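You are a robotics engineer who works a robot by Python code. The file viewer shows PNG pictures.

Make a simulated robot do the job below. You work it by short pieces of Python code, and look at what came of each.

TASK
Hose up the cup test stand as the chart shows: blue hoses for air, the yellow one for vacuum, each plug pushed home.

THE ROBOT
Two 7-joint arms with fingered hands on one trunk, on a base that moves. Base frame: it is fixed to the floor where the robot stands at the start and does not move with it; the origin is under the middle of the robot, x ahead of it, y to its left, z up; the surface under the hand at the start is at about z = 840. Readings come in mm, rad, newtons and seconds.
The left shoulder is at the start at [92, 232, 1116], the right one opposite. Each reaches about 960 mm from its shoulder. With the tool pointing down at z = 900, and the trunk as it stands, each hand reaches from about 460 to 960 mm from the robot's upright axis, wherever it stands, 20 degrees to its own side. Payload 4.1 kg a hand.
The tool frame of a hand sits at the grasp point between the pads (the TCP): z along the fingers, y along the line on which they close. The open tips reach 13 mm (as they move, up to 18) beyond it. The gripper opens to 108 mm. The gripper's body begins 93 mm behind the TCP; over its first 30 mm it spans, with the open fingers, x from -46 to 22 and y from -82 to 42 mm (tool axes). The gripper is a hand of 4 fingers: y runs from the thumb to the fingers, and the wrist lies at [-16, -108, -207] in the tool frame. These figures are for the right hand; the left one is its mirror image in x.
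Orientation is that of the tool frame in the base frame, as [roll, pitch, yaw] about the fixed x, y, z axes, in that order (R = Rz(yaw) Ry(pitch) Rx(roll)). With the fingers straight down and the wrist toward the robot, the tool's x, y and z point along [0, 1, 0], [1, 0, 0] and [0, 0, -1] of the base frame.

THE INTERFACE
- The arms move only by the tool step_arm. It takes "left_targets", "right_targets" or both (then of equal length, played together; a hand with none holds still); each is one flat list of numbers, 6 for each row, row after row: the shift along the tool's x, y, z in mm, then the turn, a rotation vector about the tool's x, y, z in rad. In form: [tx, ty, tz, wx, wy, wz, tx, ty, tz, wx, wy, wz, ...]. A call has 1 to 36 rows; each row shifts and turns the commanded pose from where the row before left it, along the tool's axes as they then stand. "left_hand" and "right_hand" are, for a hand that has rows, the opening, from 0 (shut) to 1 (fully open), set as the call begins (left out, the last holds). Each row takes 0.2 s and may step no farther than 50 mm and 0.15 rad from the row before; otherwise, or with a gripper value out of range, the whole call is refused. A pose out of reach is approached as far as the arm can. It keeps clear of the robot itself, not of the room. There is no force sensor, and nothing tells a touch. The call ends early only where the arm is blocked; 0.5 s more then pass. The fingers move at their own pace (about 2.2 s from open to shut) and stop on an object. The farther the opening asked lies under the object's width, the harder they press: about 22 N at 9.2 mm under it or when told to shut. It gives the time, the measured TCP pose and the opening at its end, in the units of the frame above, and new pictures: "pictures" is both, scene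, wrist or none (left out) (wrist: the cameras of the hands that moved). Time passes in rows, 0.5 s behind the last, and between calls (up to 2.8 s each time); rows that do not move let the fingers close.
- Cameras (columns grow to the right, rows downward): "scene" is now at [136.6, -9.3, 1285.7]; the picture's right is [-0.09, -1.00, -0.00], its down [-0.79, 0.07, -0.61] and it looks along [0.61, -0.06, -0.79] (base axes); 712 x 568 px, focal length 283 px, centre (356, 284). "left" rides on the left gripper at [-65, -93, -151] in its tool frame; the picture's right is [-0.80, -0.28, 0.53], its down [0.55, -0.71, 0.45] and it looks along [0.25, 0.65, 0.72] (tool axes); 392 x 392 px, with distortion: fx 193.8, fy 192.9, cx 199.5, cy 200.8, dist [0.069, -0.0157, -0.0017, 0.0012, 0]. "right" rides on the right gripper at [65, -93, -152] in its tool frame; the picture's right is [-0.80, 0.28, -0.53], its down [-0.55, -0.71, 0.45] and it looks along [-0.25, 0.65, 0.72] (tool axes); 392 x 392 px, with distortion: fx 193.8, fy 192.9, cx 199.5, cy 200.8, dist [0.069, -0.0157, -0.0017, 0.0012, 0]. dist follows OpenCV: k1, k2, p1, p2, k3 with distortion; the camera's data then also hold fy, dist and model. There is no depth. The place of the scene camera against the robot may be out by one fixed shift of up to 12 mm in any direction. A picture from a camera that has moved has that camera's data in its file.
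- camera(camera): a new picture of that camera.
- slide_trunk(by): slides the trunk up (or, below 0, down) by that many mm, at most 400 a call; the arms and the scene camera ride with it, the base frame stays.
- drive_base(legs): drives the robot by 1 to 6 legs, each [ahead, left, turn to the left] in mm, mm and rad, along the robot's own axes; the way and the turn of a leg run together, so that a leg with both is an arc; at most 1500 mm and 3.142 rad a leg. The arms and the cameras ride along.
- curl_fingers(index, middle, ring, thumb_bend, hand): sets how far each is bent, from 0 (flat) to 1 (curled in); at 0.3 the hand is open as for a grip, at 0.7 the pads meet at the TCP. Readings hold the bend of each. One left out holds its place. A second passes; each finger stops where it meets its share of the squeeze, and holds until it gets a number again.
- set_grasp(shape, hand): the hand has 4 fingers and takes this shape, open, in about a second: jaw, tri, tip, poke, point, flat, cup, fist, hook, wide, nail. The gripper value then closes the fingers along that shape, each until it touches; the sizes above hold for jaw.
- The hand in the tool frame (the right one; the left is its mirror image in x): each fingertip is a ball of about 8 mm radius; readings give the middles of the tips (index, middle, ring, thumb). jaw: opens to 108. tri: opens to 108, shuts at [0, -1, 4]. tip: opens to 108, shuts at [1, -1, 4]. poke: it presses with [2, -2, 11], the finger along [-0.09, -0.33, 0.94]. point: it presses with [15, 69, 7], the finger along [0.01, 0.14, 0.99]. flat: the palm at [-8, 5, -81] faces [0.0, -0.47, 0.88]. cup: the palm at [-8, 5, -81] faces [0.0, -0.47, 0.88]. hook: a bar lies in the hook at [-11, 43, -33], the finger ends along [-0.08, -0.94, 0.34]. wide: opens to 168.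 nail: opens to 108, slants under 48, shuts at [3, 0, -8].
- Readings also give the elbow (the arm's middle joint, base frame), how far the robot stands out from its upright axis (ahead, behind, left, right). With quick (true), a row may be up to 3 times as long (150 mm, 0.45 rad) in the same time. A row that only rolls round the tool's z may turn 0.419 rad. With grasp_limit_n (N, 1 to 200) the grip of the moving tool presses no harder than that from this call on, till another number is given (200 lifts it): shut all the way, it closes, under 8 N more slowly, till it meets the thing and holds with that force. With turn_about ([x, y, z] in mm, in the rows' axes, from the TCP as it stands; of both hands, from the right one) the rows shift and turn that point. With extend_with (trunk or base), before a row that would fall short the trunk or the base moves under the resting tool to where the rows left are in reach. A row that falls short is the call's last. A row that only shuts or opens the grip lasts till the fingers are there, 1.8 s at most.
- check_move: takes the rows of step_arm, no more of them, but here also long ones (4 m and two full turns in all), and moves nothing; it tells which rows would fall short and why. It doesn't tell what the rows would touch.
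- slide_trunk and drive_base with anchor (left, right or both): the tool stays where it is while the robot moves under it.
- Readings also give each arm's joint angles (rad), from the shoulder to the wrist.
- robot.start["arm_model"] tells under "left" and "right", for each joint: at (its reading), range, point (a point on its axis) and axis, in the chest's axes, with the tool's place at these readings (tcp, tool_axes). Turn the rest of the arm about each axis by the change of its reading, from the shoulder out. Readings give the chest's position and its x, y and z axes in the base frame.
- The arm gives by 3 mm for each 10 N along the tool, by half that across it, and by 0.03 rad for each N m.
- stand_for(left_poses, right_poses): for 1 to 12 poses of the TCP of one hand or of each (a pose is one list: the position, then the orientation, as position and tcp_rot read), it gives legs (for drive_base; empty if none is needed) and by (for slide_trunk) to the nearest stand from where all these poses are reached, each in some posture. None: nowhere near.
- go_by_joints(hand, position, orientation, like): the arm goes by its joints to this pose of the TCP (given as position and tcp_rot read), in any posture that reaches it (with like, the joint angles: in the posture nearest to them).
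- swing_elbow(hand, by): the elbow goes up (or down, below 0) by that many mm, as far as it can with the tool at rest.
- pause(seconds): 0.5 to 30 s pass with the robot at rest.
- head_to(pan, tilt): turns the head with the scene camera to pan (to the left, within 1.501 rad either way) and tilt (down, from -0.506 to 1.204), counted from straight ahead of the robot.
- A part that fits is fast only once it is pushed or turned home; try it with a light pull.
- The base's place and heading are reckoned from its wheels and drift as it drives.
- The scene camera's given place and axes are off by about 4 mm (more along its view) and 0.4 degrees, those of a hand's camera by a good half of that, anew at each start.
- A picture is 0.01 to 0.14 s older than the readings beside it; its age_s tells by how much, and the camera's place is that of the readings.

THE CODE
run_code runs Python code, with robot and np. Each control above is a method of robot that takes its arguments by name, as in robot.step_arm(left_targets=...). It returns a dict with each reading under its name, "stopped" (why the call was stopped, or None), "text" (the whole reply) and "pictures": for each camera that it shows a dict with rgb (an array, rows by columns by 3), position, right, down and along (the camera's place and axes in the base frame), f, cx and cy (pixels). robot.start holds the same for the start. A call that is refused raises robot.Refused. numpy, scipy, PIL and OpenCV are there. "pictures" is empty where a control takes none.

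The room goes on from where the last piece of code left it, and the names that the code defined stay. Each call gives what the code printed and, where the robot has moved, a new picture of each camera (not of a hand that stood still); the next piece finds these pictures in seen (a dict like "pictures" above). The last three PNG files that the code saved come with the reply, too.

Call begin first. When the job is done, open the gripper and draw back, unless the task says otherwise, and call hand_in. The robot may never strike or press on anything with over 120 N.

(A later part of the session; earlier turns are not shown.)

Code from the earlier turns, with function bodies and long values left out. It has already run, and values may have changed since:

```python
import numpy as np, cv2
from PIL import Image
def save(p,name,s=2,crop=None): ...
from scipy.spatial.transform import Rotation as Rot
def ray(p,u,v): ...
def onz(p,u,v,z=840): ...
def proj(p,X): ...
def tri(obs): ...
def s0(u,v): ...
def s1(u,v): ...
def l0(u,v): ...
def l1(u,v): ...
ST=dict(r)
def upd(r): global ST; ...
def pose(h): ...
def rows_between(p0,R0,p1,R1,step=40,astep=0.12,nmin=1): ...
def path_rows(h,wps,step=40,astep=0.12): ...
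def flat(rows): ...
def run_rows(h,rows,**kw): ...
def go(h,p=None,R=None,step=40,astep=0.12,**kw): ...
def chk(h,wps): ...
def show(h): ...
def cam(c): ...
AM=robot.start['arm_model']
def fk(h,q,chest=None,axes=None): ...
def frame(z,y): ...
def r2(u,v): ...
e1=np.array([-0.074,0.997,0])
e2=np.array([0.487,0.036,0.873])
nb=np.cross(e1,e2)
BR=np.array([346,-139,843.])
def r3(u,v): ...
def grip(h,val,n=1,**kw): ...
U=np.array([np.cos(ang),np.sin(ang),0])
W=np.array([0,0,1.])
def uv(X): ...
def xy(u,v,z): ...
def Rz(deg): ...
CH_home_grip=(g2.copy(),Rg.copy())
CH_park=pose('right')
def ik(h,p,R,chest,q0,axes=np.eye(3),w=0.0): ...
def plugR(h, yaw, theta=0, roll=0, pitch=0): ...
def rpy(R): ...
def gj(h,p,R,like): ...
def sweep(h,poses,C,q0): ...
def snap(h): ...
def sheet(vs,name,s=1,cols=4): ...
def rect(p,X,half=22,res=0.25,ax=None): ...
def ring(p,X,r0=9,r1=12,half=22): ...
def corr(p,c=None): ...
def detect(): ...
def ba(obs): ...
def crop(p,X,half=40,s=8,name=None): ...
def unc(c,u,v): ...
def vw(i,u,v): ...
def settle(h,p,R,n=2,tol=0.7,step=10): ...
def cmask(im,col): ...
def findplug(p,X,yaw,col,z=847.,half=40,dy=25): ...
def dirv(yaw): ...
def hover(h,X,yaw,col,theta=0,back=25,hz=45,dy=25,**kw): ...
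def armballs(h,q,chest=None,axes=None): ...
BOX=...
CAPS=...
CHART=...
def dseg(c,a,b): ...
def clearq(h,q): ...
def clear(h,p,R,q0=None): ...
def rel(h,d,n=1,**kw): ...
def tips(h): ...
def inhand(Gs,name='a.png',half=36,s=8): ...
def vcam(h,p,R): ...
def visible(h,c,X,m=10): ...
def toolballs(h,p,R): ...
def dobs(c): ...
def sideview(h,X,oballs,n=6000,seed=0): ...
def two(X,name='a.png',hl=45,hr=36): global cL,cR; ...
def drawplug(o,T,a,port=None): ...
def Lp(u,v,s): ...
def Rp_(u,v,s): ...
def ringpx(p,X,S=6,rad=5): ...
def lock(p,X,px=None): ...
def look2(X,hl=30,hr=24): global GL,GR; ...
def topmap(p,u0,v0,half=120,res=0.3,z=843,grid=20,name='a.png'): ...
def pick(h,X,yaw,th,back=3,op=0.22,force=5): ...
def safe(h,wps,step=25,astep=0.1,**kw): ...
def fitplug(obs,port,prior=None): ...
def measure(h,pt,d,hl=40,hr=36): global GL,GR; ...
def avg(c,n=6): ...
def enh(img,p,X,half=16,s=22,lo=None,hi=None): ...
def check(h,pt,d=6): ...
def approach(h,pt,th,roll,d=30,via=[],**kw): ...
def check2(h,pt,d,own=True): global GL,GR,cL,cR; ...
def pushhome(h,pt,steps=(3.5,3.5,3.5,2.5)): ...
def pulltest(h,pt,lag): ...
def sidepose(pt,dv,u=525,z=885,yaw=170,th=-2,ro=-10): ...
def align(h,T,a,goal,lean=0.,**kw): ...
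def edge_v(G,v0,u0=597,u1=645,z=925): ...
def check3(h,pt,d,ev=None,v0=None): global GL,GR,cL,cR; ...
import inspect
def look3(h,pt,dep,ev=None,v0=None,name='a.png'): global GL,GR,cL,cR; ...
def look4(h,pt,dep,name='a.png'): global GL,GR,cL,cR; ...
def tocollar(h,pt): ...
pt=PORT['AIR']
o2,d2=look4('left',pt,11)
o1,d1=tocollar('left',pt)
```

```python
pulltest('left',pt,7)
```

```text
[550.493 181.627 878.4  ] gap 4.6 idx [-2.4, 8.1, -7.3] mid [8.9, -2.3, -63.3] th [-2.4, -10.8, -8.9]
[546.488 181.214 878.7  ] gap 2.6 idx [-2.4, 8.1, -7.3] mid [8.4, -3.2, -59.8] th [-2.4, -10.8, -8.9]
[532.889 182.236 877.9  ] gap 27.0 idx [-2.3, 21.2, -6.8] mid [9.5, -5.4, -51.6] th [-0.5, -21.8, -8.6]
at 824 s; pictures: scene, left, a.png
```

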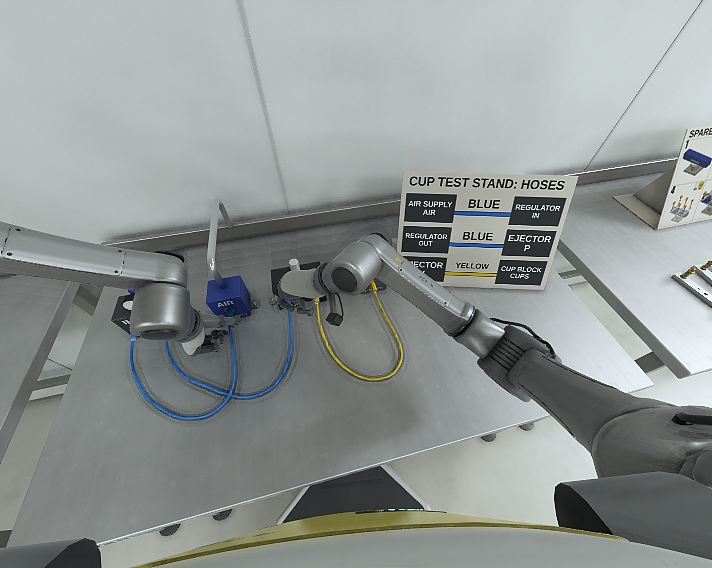

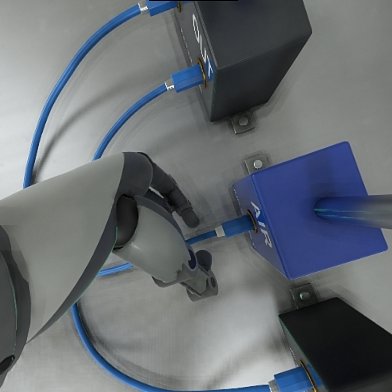

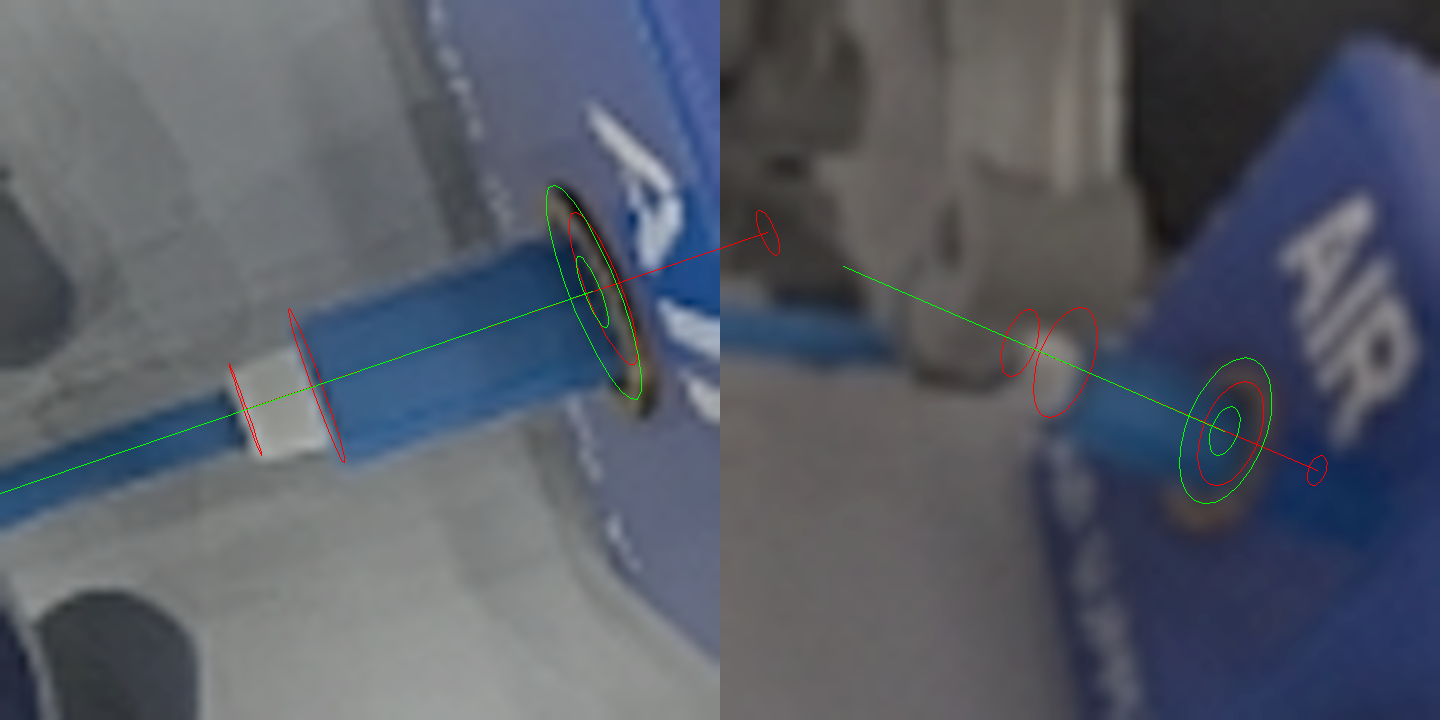

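```python
p,R=pose('left');print(safe('left',[(p-40*R[:,2]-5*U,R),(xy(450,380,1000),plugR('left',10,10,20))],step=18))
r=upd(robot.swing_elbow(hand='right',by=120));print(clearq('right',ST['right_joint angles']))
p,R=pose('right');wps=[(p+xy(-20,-5,45),R),(xy(420,-130,985),plugR('right',190,2,-5)),(xy(380,-330,990),plugR('right',215,5,0))]
print(chk('right',wps)[:100]);print(safe('right',wps,step=25));show('right');show('left')
print({k:np.round(v) for k,v in CHART.items()});print(CH_home_grip)
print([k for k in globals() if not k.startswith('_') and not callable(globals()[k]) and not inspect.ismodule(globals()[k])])
save(robot.start['pictures']['scene'],'b.png',2)
S=cam('scene');topmap(S,480,-100,half=660,res=1.0,grid=50)
```

```text
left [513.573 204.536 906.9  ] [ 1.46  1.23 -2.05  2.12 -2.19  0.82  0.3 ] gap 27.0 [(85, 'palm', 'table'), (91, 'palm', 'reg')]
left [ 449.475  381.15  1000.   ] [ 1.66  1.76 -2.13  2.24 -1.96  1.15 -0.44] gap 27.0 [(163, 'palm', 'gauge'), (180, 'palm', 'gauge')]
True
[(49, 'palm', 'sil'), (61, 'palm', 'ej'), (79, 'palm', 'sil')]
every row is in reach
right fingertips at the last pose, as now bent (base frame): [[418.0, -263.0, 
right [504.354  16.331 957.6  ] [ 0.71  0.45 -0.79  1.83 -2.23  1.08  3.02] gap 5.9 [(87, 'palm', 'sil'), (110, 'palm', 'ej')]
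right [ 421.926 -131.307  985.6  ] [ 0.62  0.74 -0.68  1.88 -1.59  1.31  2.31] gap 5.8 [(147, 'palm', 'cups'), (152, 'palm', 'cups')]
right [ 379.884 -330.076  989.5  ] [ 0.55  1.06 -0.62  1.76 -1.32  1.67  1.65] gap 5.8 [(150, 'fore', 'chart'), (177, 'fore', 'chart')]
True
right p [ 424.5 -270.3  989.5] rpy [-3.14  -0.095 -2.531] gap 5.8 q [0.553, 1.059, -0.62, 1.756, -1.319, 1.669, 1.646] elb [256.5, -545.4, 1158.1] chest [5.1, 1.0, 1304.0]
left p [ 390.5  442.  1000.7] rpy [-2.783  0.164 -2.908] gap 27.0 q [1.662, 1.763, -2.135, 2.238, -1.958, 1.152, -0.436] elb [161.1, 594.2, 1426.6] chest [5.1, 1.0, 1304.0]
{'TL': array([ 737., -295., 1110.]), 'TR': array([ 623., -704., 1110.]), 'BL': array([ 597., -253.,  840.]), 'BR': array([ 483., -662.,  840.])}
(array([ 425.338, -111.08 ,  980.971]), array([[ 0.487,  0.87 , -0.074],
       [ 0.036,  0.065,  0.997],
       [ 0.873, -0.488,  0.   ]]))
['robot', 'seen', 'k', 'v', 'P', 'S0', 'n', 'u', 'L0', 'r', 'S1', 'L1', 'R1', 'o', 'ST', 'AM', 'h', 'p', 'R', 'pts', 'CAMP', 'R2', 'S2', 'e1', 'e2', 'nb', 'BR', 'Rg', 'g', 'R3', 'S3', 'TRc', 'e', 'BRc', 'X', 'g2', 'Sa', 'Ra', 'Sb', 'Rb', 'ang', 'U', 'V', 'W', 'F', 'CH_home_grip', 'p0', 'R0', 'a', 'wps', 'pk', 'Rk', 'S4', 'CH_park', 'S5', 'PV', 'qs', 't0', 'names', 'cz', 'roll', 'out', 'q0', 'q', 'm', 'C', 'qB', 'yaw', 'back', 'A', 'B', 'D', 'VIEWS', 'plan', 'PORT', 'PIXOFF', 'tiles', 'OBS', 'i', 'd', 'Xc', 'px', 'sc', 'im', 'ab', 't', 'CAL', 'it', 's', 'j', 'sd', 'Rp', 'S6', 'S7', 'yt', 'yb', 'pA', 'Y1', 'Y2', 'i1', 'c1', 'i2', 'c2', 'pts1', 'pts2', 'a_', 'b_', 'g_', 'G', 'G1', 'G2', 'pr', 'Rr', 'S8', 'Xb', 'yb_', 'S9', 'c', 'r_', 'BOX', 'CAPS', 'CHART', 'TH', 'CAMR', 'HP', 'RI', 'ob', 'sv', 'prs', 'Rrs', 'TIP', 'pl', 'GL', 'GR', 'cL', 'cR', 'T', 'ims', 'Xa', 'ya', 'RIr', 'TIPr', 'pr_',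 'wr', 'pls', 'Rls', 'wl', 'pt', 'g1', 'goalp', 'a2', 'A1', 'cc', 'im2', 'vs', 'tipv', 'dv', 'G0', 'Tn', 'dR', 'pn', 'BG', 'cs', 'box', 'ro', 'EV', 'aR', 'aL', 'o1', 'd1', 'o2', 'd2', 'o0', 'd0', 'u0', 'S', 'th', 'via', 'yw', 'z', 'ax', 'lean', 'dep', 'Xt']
at 835 s; pictures: scene, right, left, b.png, a.png
```

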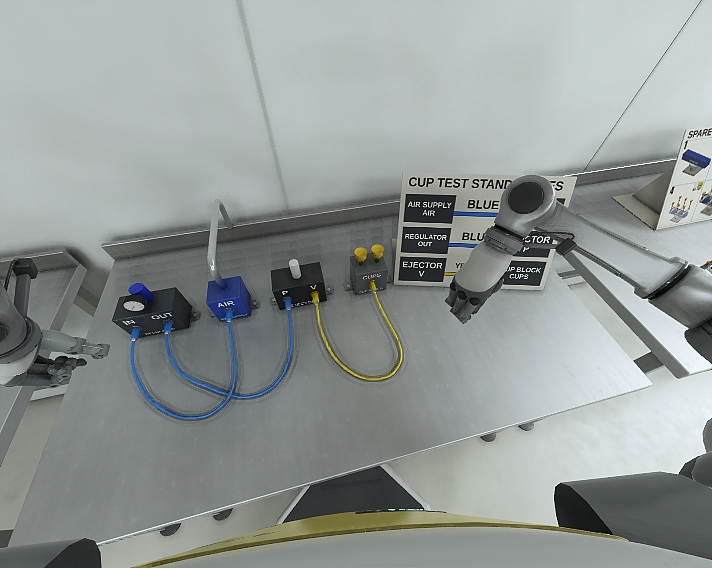

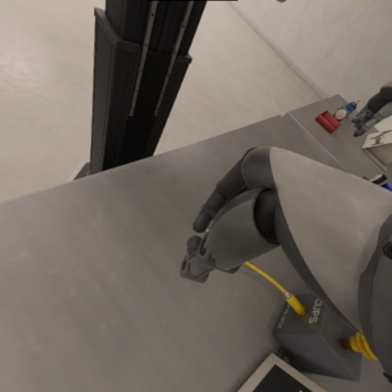

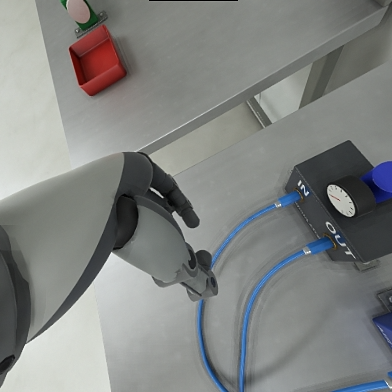

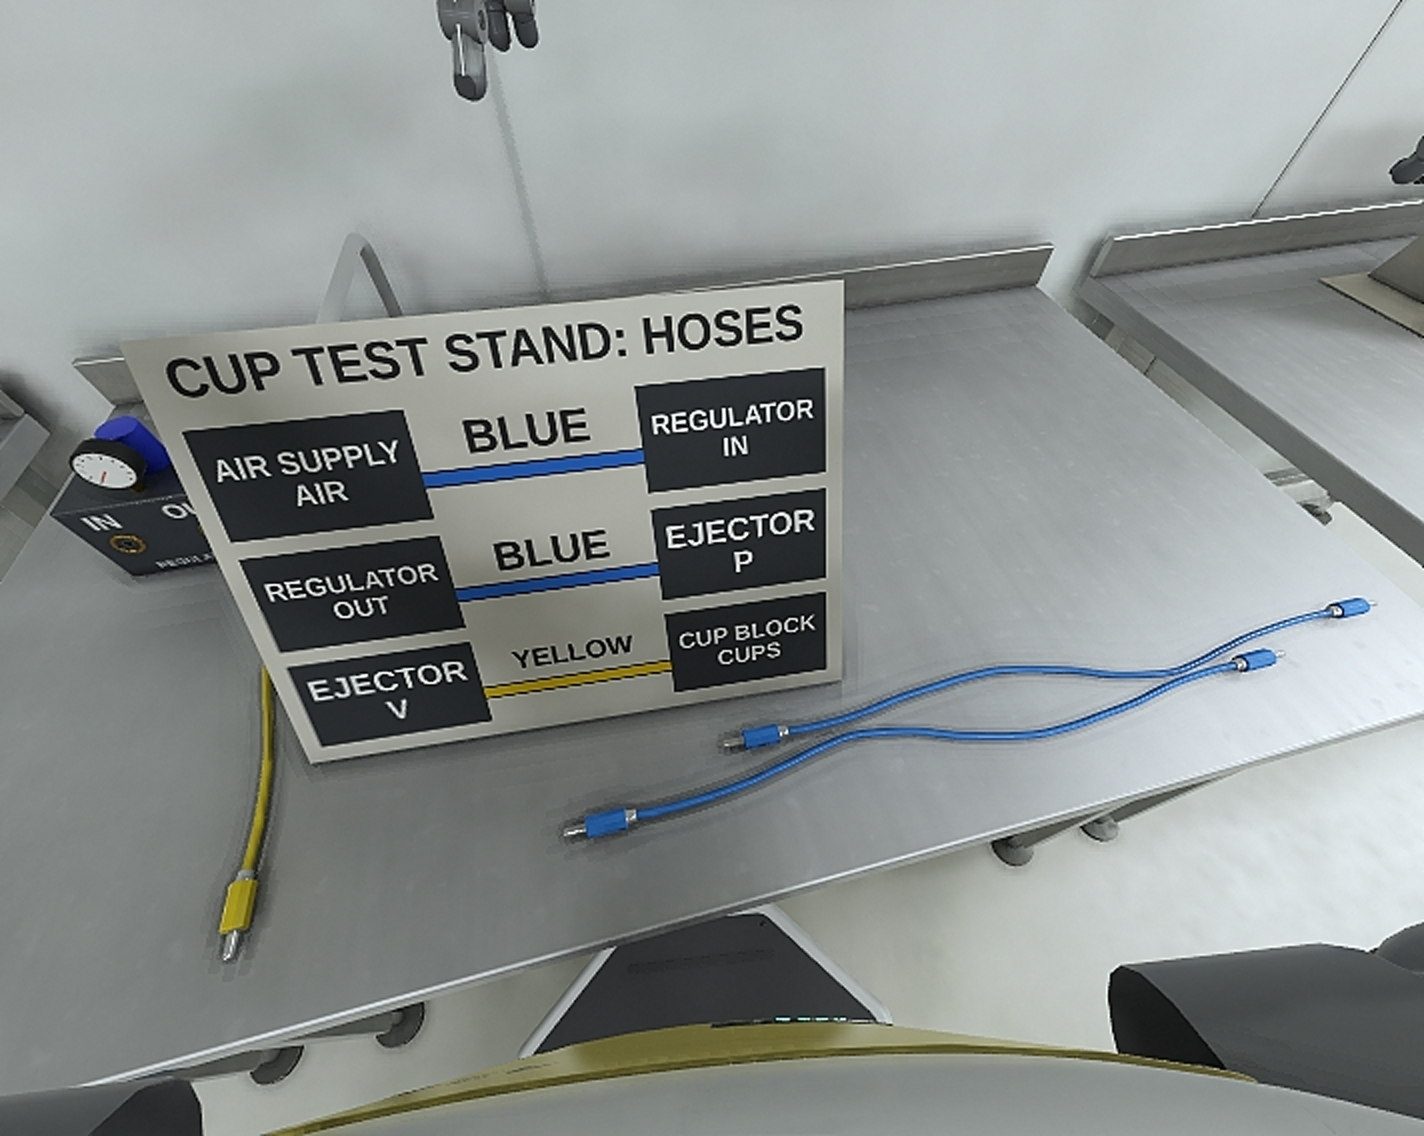

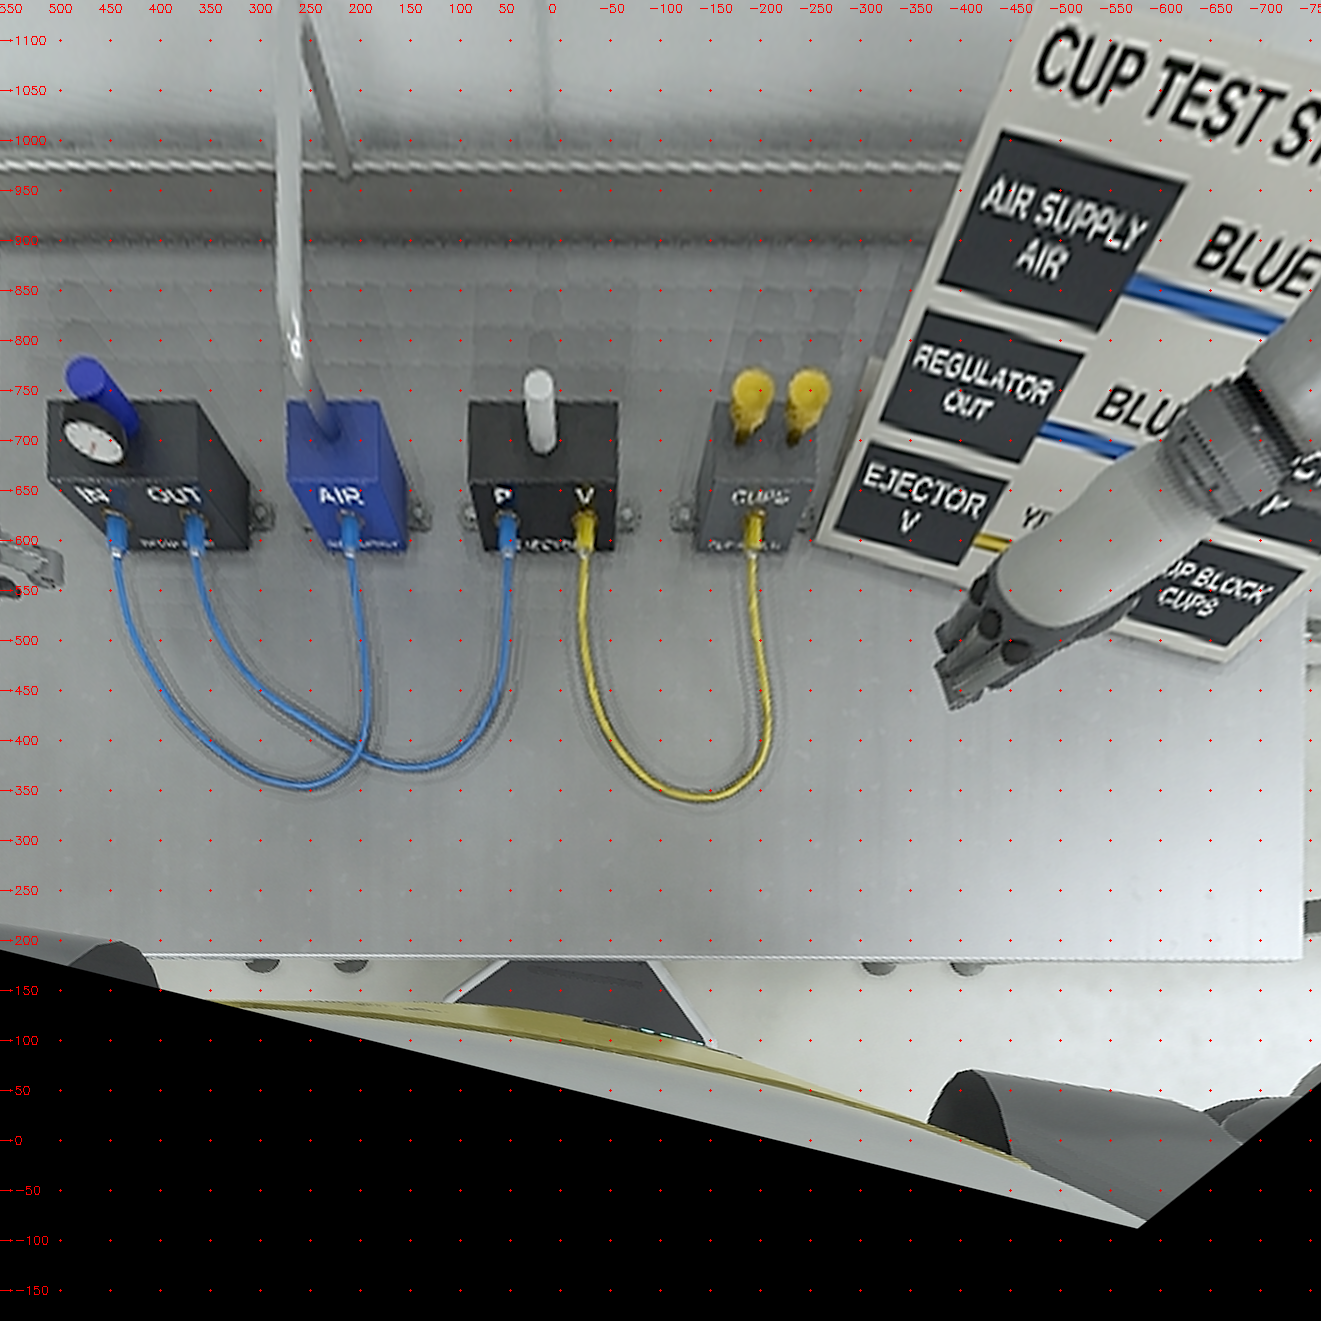

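```python
ims=[]
for n in['L0','L1','R1','R2','R3','Ra','Rb']:
    x=globals()[n]
    if isinstance(x,dict) and 'rgb' in x:
        im=cv2.resize(x['rgb'],(588,588),interpolation=cv2.INTER_CUBIC);cv2.putText(im,n,(10,25),0,0.8,(255,0,0),2);ims.append(im)
    else: print(n,type(x))
sheet(ims,'a.png',1,3)
print(CH_park);print(e1,e2,nb,BR)
ims=[]
for n in['S3','Sa','Sb','S4','S5','S6']:
    x=globals()[n]
    if isinstance(x,dict) and 'rgb' in x:
        im=x['rgb'].copy();cv2.putText(im,n,(10,25),0,0.8,(255,0,0),2);ims.append(im)
sheet(ims,'b.png',1,3)
```

```text
R2 <class 'numpy.ndarray'>
(array([ 625.5, -562.7,  981.5]), array([[ 0.455,  0.831,  0.321],
       [-0.155, -0.282,  0.947],
       [ 0.877, -0.48 ,  0.   ]]))
[-0.074  0.997  0.   ] [0.487 0.036 0.873] [ 0.87   0.065 -0.488] [ 346. -139.  843.]
at 835 s; pictures: a.png
```

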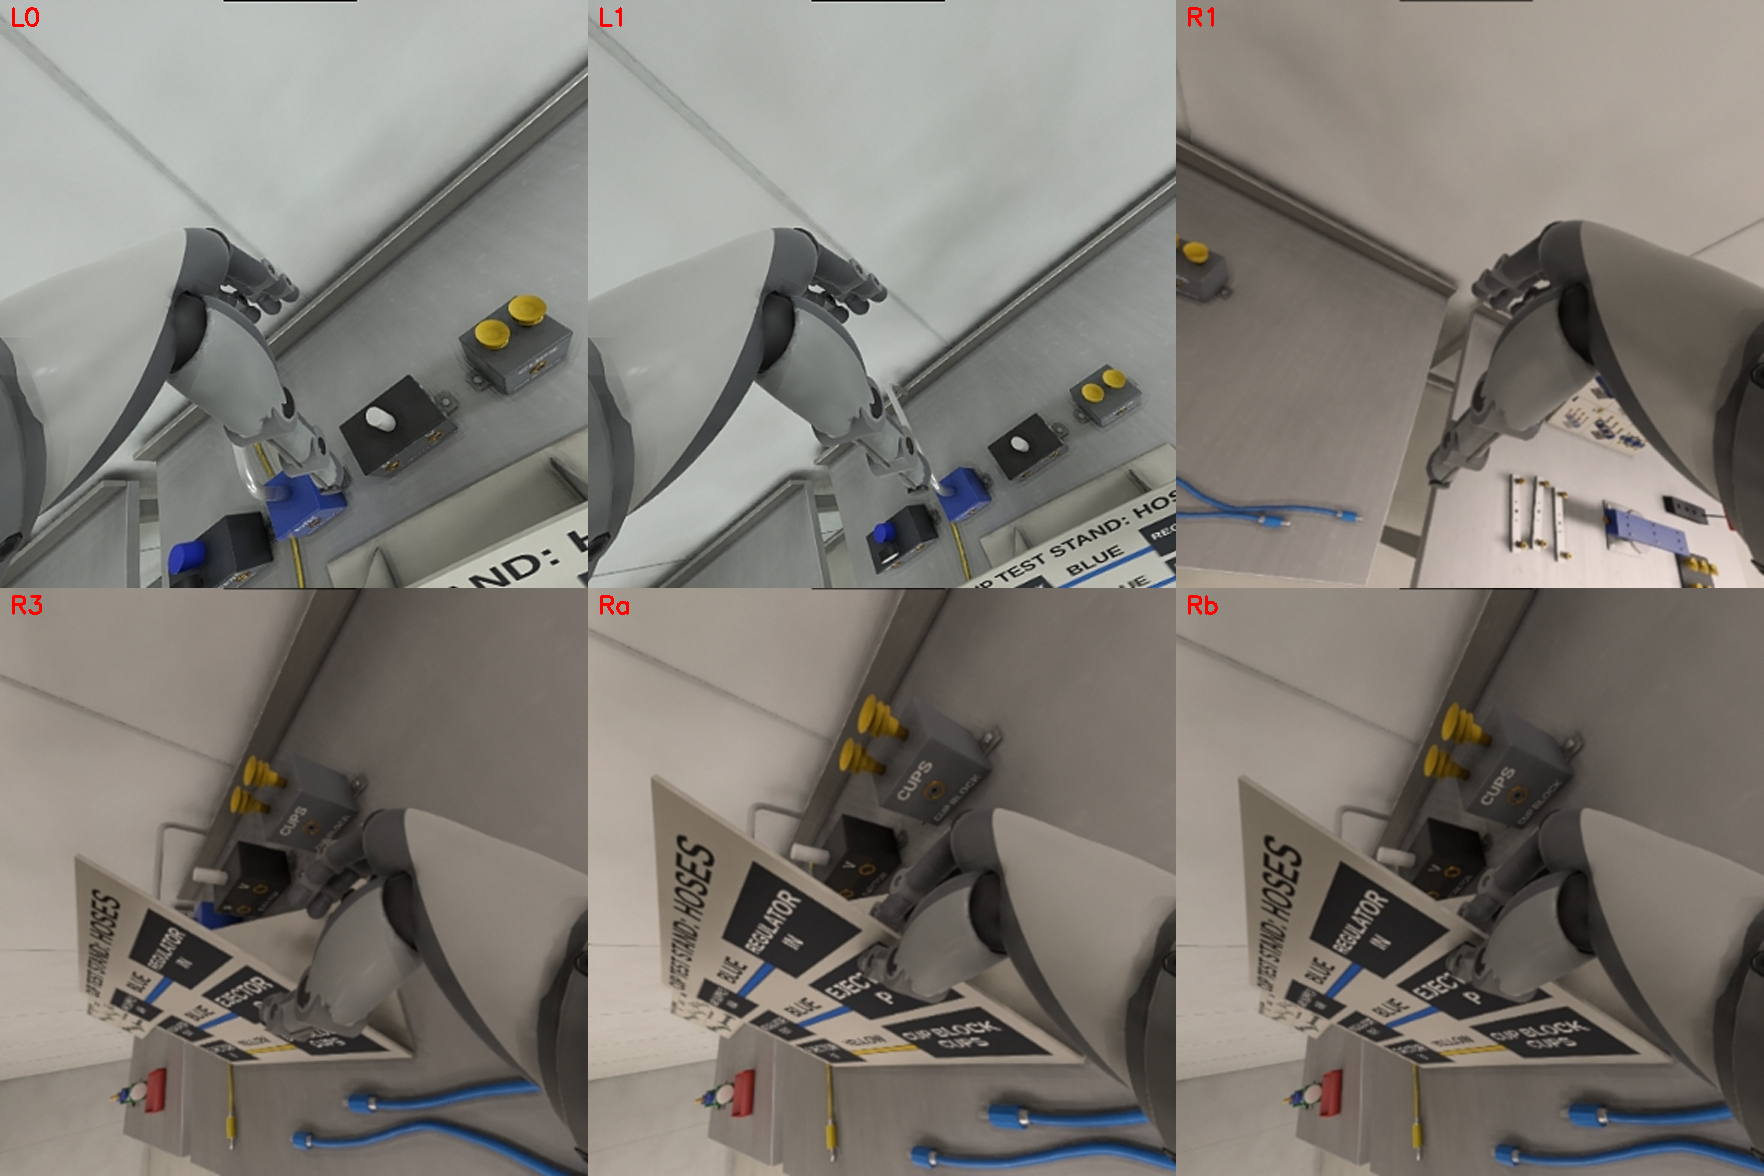

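```python
print(BOX,CAPS)
print({k:v for k,v in ST.items() if 'stand' in k or 'ahead' in k or 'out' in k})
def chframe(BLuv,yaw):
    # yaw in the stand frame (deg)
    a=np.radians(yaw+8.5);f=np.array([np.cos(a),np.sin(a),0]);l=np.array([-np.sin(a),np.cos(a),0])
    return xy(BLuv[0],BLuv[1],843),l,0.488*f+0.873*W,0.873*f-0.488*W
def chgrip(h,BLuv,yaw,s,inn=22,dyaw=0,tilt=0):
    B,l,up,n=chframe(BLuv,yaw)
    if h=='right':p=B-(426-inn)*l+s*up;R=np.stack([up,n,l],1)
    else:p=B-inn*l+s*up;R=np.stack([-up,n,-l],1)
    R=Rot.from_rotvec(W*np.radians(dyaw)).as_matrix()@Rot.from_rotvec(n*np.radians(tilt)).as_matrix()@R
    return p+2*n,R
print(uv(np.array([313,286,843.])),uv(np.array([346,-139,843.])))
print(chgrip('right',(352,236.6),-4.1,160),CH_home_grip)
path=[((597,-253),-15.6),((410,-258),-15.6),((275,-250),-4),((275,0),-4),((275,235),-4),((318,235),-4)]
for h,ss in(('left',(230,260)),('right',(160,220))):
    for s in ss:
        for cz in(1304,1240,1170):
            q=np.array(ST[h+'_joint angles']);out=[]
            for BLp,yw in path:
                p,R=chgrip(h,BLp,yw,s);q,e,m=ik(h,p,R,[5,1,cz],q,w=0.002);out.append((round(float(e),2),round(float(m),2)))
            print(h,s,cz,out,q.round(2))
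```

```text
{'reg': ([586, 301, 840], [660, 431, 926]), 'air': ([586, 146, 840], [660, 225, 926]), 'ej': ([586, -59, 840], [660, 70, 926]), 'cup': ([586, -228, 840], [660, -142, 926]), 'cups': ([592, -226, 926], [640, -144, 982]), 'gauge': ([590, 343, 926], [655, 387, 985]), 'table': ([181, -755, 700], [900, 571, 840]), 'wall': ([915, -2000, 0], [1200, 2000, 3000])} {'pipe1': ([625, 186, 925], [625, 186, 995], 9), 'pipe2': ([632, 186, 1005], [875, 186, 1007], 10), 'sil': ([620, 4, 925], [620, 4, 975], 10)}
{'stands out': [599.0, 289.0, 678.0, 629.0], "right joints allow a turn about the tool's z of": [1.92, -4.712], "left joints allow a turn about the tool's z of": [2.443, -4.014], 'right hand out of reach, approached as far as the arm can': 'row 1'}
[351.835 236.594 843.   ] [ 321.654 -188.615  843.   ]
(array([ 423.747, -110.655,  981.704]), array([[ 0.487,  0.87 , -0.077],
       [ 0.037,  0.067,  0.997],
       [ 0.873, -0.488,  0.   ]])) (array([ 425.338, -111.08 ,  980.971]), array([[ 0.487,  0.87 , -0.074],
       [ 0.036,  0.065,  0.997],
       [ 0.873, -0.488,  0.   ]]))
left 230 1304 [(0.0, 0.41), (0.0, 0.55), (0.0, 0.04), (0.0, 0.18), (0.0, 0.32), (0.0, 0.41)] [ 0.39  1.7  -1.18  2.11 -2.39 -0.49 -0.79]
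left 230 1240 [(0.0, 0.71), (0.0, 0.49), (0.0, 0.0), (0.0, 0.06), (0.0, 0.3), (0.0, 0.39)] [-0.34  0.63  0.35  2.12 -1.37  1.1  -2.17]
left 230 1170 [(0.0, 0.81), (0.0, 0.51), (0.02, 0.0), (0.07, 0.0), (0.0, 0.21), (0.0, 0.3)] [-0.28  0.75  0.43  2.21 -1.33  1.09 -1.96]
left 260 1304 [(0.0, 0.58), (0.0, 0.75), (0.0, 0.46), (0.0, 0.15), (0.0, 0.33), (0.0, 0.4)] [ 0.82  1.74 -1.6   2.12 -2.32 -0.53 -0.8 ]
left 260 1240 [(0.0, 0.71), (0.0, 0.54), (0.0, 0.0), (0.0, 0.05), (0.0, 0.29), (0.0, 0.38)] [-0.29  0.7   0.35  2.13 -1.35  1.08 -2.09]
left 260 1170 [(0.0, 0.81), (0.0, 0.57), (0.0, 0.03), (0.06, 0.0), (0.0, 0.21), (0.0, 0.31)] [-0.22  0.82  0.43  2.2  -1.31  1.08 -1.88]
right 160 1304 [(0.09, 0.01), (0.0, 0.24), (0.0, 0.37), (0.0, 0.58), (0.0, 0.14), (0.0, 0.2)] [-0.03  1.12 -0.9   2.31  0.46 -0.06  2.12]
right 160 1240 [(0.0, 0.07), (0.0, 0.45), (0.0, 0.4), (0.0, 0.45), (0.0, 0.04), (0.0, 0.08)] [-0.01  1.21 -0.84  2.43  0.29 -0.12  2.39]
right 160 1170 [(0.0, 0.01), (0.0, 0.26), (0.0, 0.29), (0.0, 0.35), (0.04, 0.0), (0.0, 0.0)] [ 0.08  1.35 -0.83  2.51  0.   -0.12  2.83]
right 220 1304 [(0.09, 0.0), (0.0, 0.28), (0.0, 0.39), (0.0, 0.52), (0.0, 0.09), (0.0, 0.13)] [ 0.07  1.17 -0.85  2.38  0.49 -0.13  2.23]
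right 220 1240 [(0.02, 0.0), (0.0, 0.24), (0.0, 0.32), (0.0, 0.42), (0.0, 0.0), (0.0, 0.03)] [ 0.13  1.27 -0.82  2.48  0.37 -0.17  2.48]
right 220 1170 [(0.0, 0.0), (0.0, 0.23), (0.0, 0.2), (0.0, 0.34), (0.12, 0.0), (0.01, 0.0)] [ 0.29  1.44 -0.87  2.51  0.02 -0.1   3.  ]
at 835 s; pictures: none, as the robot has not moved
```

```python
h='right'
for s in(130,160,220):
  for tilt in(-30,-15,0,15,30,50):
    for cz in(1304,1240):
        q=np.array(ST[h+'_joint angles']);out=[]
        for BLp,yw in path:
            p,R=chgrip(h,BLp,yw,s,tilt=tilt);q,e,m=ik(h,p,R,[5,1,cz],q,w=0.002);out.append(round(float(m),2) if e<0.005 else -round(float(e),2))
        print(s,tilt,cz,'zdir',uv(R[:,2]).round(2),out,q.round(1))
print(np.array(AM['right']['range']).round(2))
```

```text
130 -30 1304 zdir [-0.18  0.88 -0.44] [-0.06, 0.12, 0.66, 0.54, 0.11, 0.12] [ 0.5  1.3 -1.4  2.4  0.3 -0.3  2.3]
130 -30 1240 zdir [-0.18  0.88 -0.44] [0.2, 0.46, 0.52, 0.45, 0.0, 0.01] [ 0.8  1.4 -1.6  2.5  0.2 -0.3  2.4]
130 -15 1304 zdir [-0.06  0.97 -0.23] [-0.08, 0.16, 0.49, 0.61, 0.18, 0.19] [ 0.2  1.2 -1.1  2.3  0.3 -0.2  2.2]
130 -15 1240 zdir [-0.06  0.97 -0.23] [0.0, 0.16, 0.52, 0.47, 0.03, 0.06] [ 0.2  1.4 -1.1  2.5  0.2 -0.2  2.4]
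130 0 1304 zdir [0.07 1.   0.  ] [-0.09, 0.26, 0.33, 0.62, 0.18, 0.24] [-0.1  1.1 -0.9  2.3  0.5 -0.   2. ]
130 0 1240 zdir [0.07 1.   0.  ] [0.1, 0.44, 0.4, 0.49, 0.08, 0.11] [-0.1  1.2 -0.9  2.4  0.3 -0.1  2.3]
130 15 1304 zdir [0.19 0.95 0.23] [-0.08, 0.38, 0.25, 0.65, 0.16, 0.22] [ 0.   1.1 -1.   2.3  1.4  0.3  1.3]
130 15 1240 zdir [0.19 0.95 0.23] [0.03, 0.36, 0.32, 0.49, 0.0, 0.06] [-0.   1.2 -0.8  2.5  2.1  0.1  0.8]
130 30 1304 zdir [0.3  0.85 0.44] [-0.05, 0.37, 0.23, 0.67, 0.26, 0.3] [-0.   1.  -1.1  2.2  1.2  0.5  1.6]
130 30 1240 zdir [0.3  0.85 0.44] [0.08, 0.34, 0.23, 0.5, 0.06, 0.1] [-0.1  1.1 -0.9  2.4  1.4  0.4  1.3]
130 50 1304 zdir [0.42 0.62 0.67] [-0.02, 0.45, 0.25, 0.64, 0.74, 0.78] [ 0.2  0.9 -1.4  1.7 -2.  -1.1 -1.2]
130 50 1240 zdir [0.42 0.62 0.67] [0.25, 0.55, 0.34, 0.7, 0.52, 0.57] [ 0.2  1.  -1.4  1.9 -1.9 -1.  -1.3]
160 -30 1304 zdir [-0.18  0.88 -0.44] [-0.07, 0.13, 0.6, 0.52, 0.06, 0.08] [ 0.6  1.4 -1.4  2.4  0.4 -0.3  2.2]
160 -30 1240 zdir [-0.18  0.88 -0.44] [-0.02, 0.12, 0.52, 0.33, 0.0, 0.0] [ 1.   1.5 -1.7  2.5  0.2 -0.3  2.5]
160 -15 1304 zdir [-0.06  0.97 -0.23] [-0.09, 0.36, 0.51, 0.41, 0.15, 0.16] [ 0.2  1.3 -1.1  2.4  0.3 -0.2  2.3]
160 -15 1240 zdir [-0.06  0.97 -0.23] [-0.02, 0.28, 0.49, 0.46, 0.01, 0.03] [ 0.3  1.4 -1.1  2.5  0.3 -0.2  2.4]
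160 0 1304 zdir [0.07 1.   0.  ] [-0.09, 0.24, 0.37, 0.58, 0.14, 0.2] [-0.   1.1 -0.9  2.3  0.5 -0.1  2.1]
160 0 1240 zdir [0.07 1.   0.  ] [0.07, 0.45, 0.4, 0.45, 0.04, 0.08] [-0.   1.2 -0.8  2.4  0.3 -0.1  2.4]
160 15 1304 zdir [0.19 0.95 0.23] [-0.07, 0.4, 0.3, 0.6, 0.1, 0.16] [ 0.1  1.2 -1.   2.4  1.6  0.2  1.2]
160 15 1240 zdir [0.19 0.95 0.23] [0.04, 0.33, 0.29, 0.45, 0.03, 0.11] [-0.2  1.  -0.7  2.4  0.4 -0.   2.2]
160 30 1304 zdir [0.3  0.85 0.44] [-0.03, 0.38, 0.23, 0.6, 0.18, 0.23] [ 0.   1.1 -1.1  2.3  1.3  0.5  1.5]
160 30 1240 zdir [0.3  0.85 0.44] [0.04, 0.31, 0.23, 0.43, 0.0, 0.05] [-0.2  1.  -0.7  2.5  1.7  0.2  1.1]
160 50 1304 zdir [0.42 0.62 0.67] [0.12, 0.55, 0.29, 0.69, 0.66, 0.7] [ 0.3  0.9 -1.4  1.8 -2.  -1.  -1.2]
160 50 1240 zdir [0.42 0.62 0.67] [0.14, 0.63, 0.38, 0.74, 0.46, 0.5] [ 0.2  1.  -1.3  2.  -1.9 -0.9 -1.3]
220 -30 1304 zdir [-0.18  0.88 -0.44] [-0.11, 0.28, 0.45, 0.3, 0.03, 0.06] [ 0.9  1.4 -1.6  2.5  0.5 -0.3  2.3]
220 -30 1240 zdir [-0.18  0.88 -0.44] [-0.08, 0.21, 0.38, 0.11, -0.01, 0.0] [ 1.4  1.5 -2.   2.5  0.4 -0.2  2.6]
220 -15 1304 zdir [-0.06  0.97 -0.23] [-0.11, 0.2, 0.47, 0.53, 0.08, 0.1] [ 0.4  1.3 -1.1  2.4  0.4 -0.2  2.3]
220 -15 1240 zdir [-0.06  0.97 -0.23] [-0.06, 0.34, 0.35, 0.38, 0.0, 0.0] [ 0.6  1.5 -1.2  2.5  0.4 -0.2  2.5]
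220 0 1304 zdir [0.07 1.   0.  ] [-0.09, 0.28, 0.39, 0.52, 0.09, 0.13] [ 0.1  1.2 -0.9  2.4  0.5 -0.1  2.2]
220 0 1240 zdir [0.07 1.   0.  ] [-0.02, 0.24, 0.32, 0.42, 0.0, 0.03] [ 0.1  1.3 -0.8  2.5  0.4 -0.2  2.5]
220 15 1304 zdir [0.19 0.95 0.23] [-0.06, 0.22, 0.3, 0.51, 0.02, 0.1] [ 0.2  1.2 -0.9  2.4  2.1  0.2  0.9]
220 15 1240 zdir [0.19 0.95 0.23] [0.0, 0.29, 0.23, 0.38, 0.01, 0.06] [-0.1  1.  -0.7  2.5  0.4 -0.1  2.4]
220 30 1304 zdir [0.3  0.85 0.44] [-0.02, 0.34, 0.21, 0.5, 0.06, 0.12] [ 0.1  1.1 -0.9  2.4  1.7  0.4  1.3]
220 30 1240 zdir [0.3  0.85 0.44] [0.01, 0.25, 0.18, 0.34, 0.03, 0.09] [-0.3  0.8 -0.6  2.4  0.4 -0.1  2.4]
220 50 1304 zdir [0.42 0.62 0.67] [0.16, 0.63, 0.39, 0.76, 0.52, 0.58] [ 0.3  1.  -1.3  1.9 -1.9 -0.9 -1.2]
220 50 1240 zdir [0.42 0.62 0.67] [0.3, 0.67, 0.46, 0.64, 0.34, 0.4] [ 0.3  1.1 -1.2  2.1 -1.8 -0.8 -1.4]
[[-1.15  2.97]
 [-0.4   2.57]
 [-2.57  2.57]
 [ 0.03  2.51]
 [-2.86  2.86]
 [-2.01  2.01]
 [-3.    3.  ]]
at 835 s; pictures: none, as the robot has not moved
```

```python
rel('left',[0,0,110],n=4);rel('right',[0,0,110],n=4)
upd(robot.slide_trunk(by=-75));show('left');show('right')
upd(robot.set_grasp(shape='jaw',hand='right'));upd(robot.set_grasp(shape='jaw',hand='left'))
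P0=((597,-253),-15.6)
pr,Rr=chgrip('right',*P0,150,dyaw=-8);pl,Rl=chgrip('left',*P0,250)
print(uv(pr),uv(pl))
Rm=Rot.from_rotvec(W*np.radians(-12)).as_matrix()@Rr
wr=[(xy(380,-520,1060),Rm),(xy(440,-730,1020),Rm),(pr-55*Rr[:,2],Rr),(pr,Rr)]
print(chk('right',wr)[:400])
wl=[(xy(520,50,1110),Rl),(pl-70*Rl[:,2]+[0,0,10],Rl),(pl,Rl)]
print(chk('left',wl)[:400])
print([clear('left',*w) for w in wl]);print([clear('right',*w) for w in wr])
```

```text
left p [ 387.   440.6 1036.4] rpy [-2.784  0.166 -2.906] gap 27.0 q [1.85, 1.953, -1.965, 2.272, -1.731, 1.436, -0.665] elb [91.8, 601.9, 1360.3] chest [2.5, 0.3, 1230.1]
right p [ 422.1 -270.2 1026.5] rpy [-3.14  -0.095 -2.533] gap 5.8 q [0.703, 1.141, -0.565, 1.829, -1.138, 1.754, 1.799] elb [277.6, -555.8, 1136.4] chest [2.5, 0.3, 1230.1]
[ 560.542 -662.272  972.974] [ 710.271 -307.467 1060.274]
every row is in reach
right fingertips at the last pose, as now bent (base frame): [[710.0, -583.0, 950.0], [702.0, -581.0, 933.0], [693.0, -582.0, 918.0], [599.0, -555.0, 996.0]]
every row is in reach
left fingertips at the last pose, as now bent (base frame): [[805.0, -209.0, 1035.0], [794.0, -208.0, 1020.0], [788.0, -203.0, 1004.0], [693.0, -193.0, 1081.0]]
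[([(79, 'palm', 'pipe2'), (83, 'palm', 'pipe1'), (108, 'palm', 'pipe2')], np.float64(0.0), np.float64(0.41)), ([(30, 'fore', 'pipe2'), (33, 'fore', 'pipe2'), (36, 'fore', 'pipe1')], np.float64(0.0), np.float64(0.7)), ([(27, 'fore', 'sil'), (33, 'fore', 'sil'), (37, 'fore', 'sil')], np.float64(0.0), np.float64(0.72))]
[([(162, 'palm', 'table'), (174, 'fore', 'table'), (183, 'palm', 'table')], np.float64(0.0), np.float64(0.22)), ([(127, 'fore', 'table'), (131, 'palm', 'table'), (149, 'fore', 'table')], np.float64(0.0), np.float64(0.1)), ([(83, 'palm', 'table'), (87, 'palm', 'chart'), (96, 'fore', 'table')], np.float64(0.0), np.float64(0.05)), ([(33, 'palm', 'chart'), (60, 'palm', 'chart'), (75, 'palm', 'table')], np.float64(0.0), np.float64(0.12))]
at 841 s; pictures: scene, right, left
```

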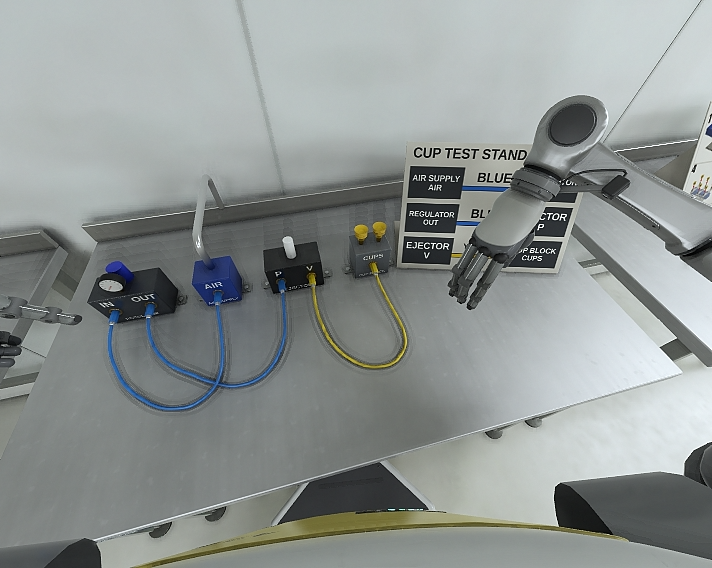

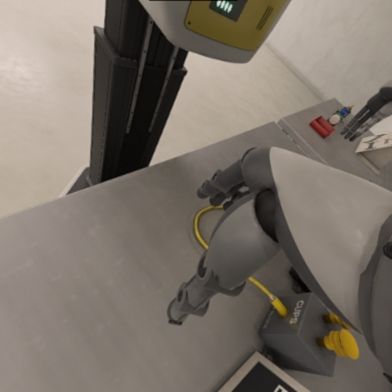

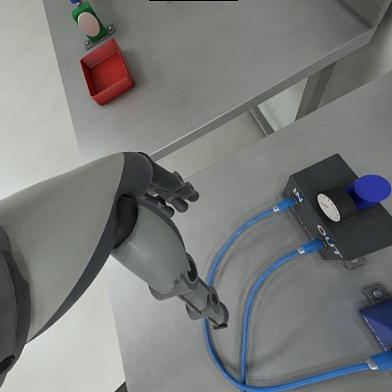

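```python
print(safe('right',wr[:3],step=25,right_hand=0.62));upd(robot.pause(seconds=0.5))
def drawchart(G,BLuv,yaw,s=2,col=(255,0,0)):
    B,l,up,n=chframe(BLuv,yaw);f=np.cross(l,W)
    im=cv2.resize(G['rgb'],None,fx=s,fy=s,interpolation=cv2.INTER_CUBIC)
    for poly in([B,B+306*up,B+306*up-426*l,B-426*l,B],[B,B+192*f,B+192*f-426*l,B-426*l]):
        for a_,b_ in zip(poly[:-1],poly[1:]):
            X=np.linspace(a_,b_,40);ok=((X-G['position'])@G['along'])>0.45*np.linalg.norm(X-G['position'],axis=1)
            if ok.sum()>1:cv2.polylines(im,[np.round((proj(G,X[ok])+.5)*s-.5).astype(np.int32)],False,col,1)
    return im
G=corr(snap('right'));S=cam('scene')
Image.fromarray(drawchart(G,*P0,s=3)).save('a.png');Image.fromarray(drawchart(S,*P0)).save('b.png')
```

```text
right [ 381.337 -521.291 1059.3  ] [-0.89  1.43  0.25  2.09  0.36  0.31  2.79] gap 66.5 [(166, 'palm', 'table'), (170, 'fore', 'table')]
right [ 440.849 -729.272 1019.8  ] [ 0.    1.52 -0.66  1.16  0.33  0.93  3.  ] gap 66.5 [(127, 'fore', 'table'), (134, 'palm', 'table')]
right [ 538.399 -712.507  973.7  ] [ 0.73  1.17 -1.66  0.43  0.6   1.39  3.01] gap 66.5 [(86, 'palm', 'chart'), (87, 'palm', 'table')]
True
at 852 s; pictures: scene, right, a.png, b.png
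```

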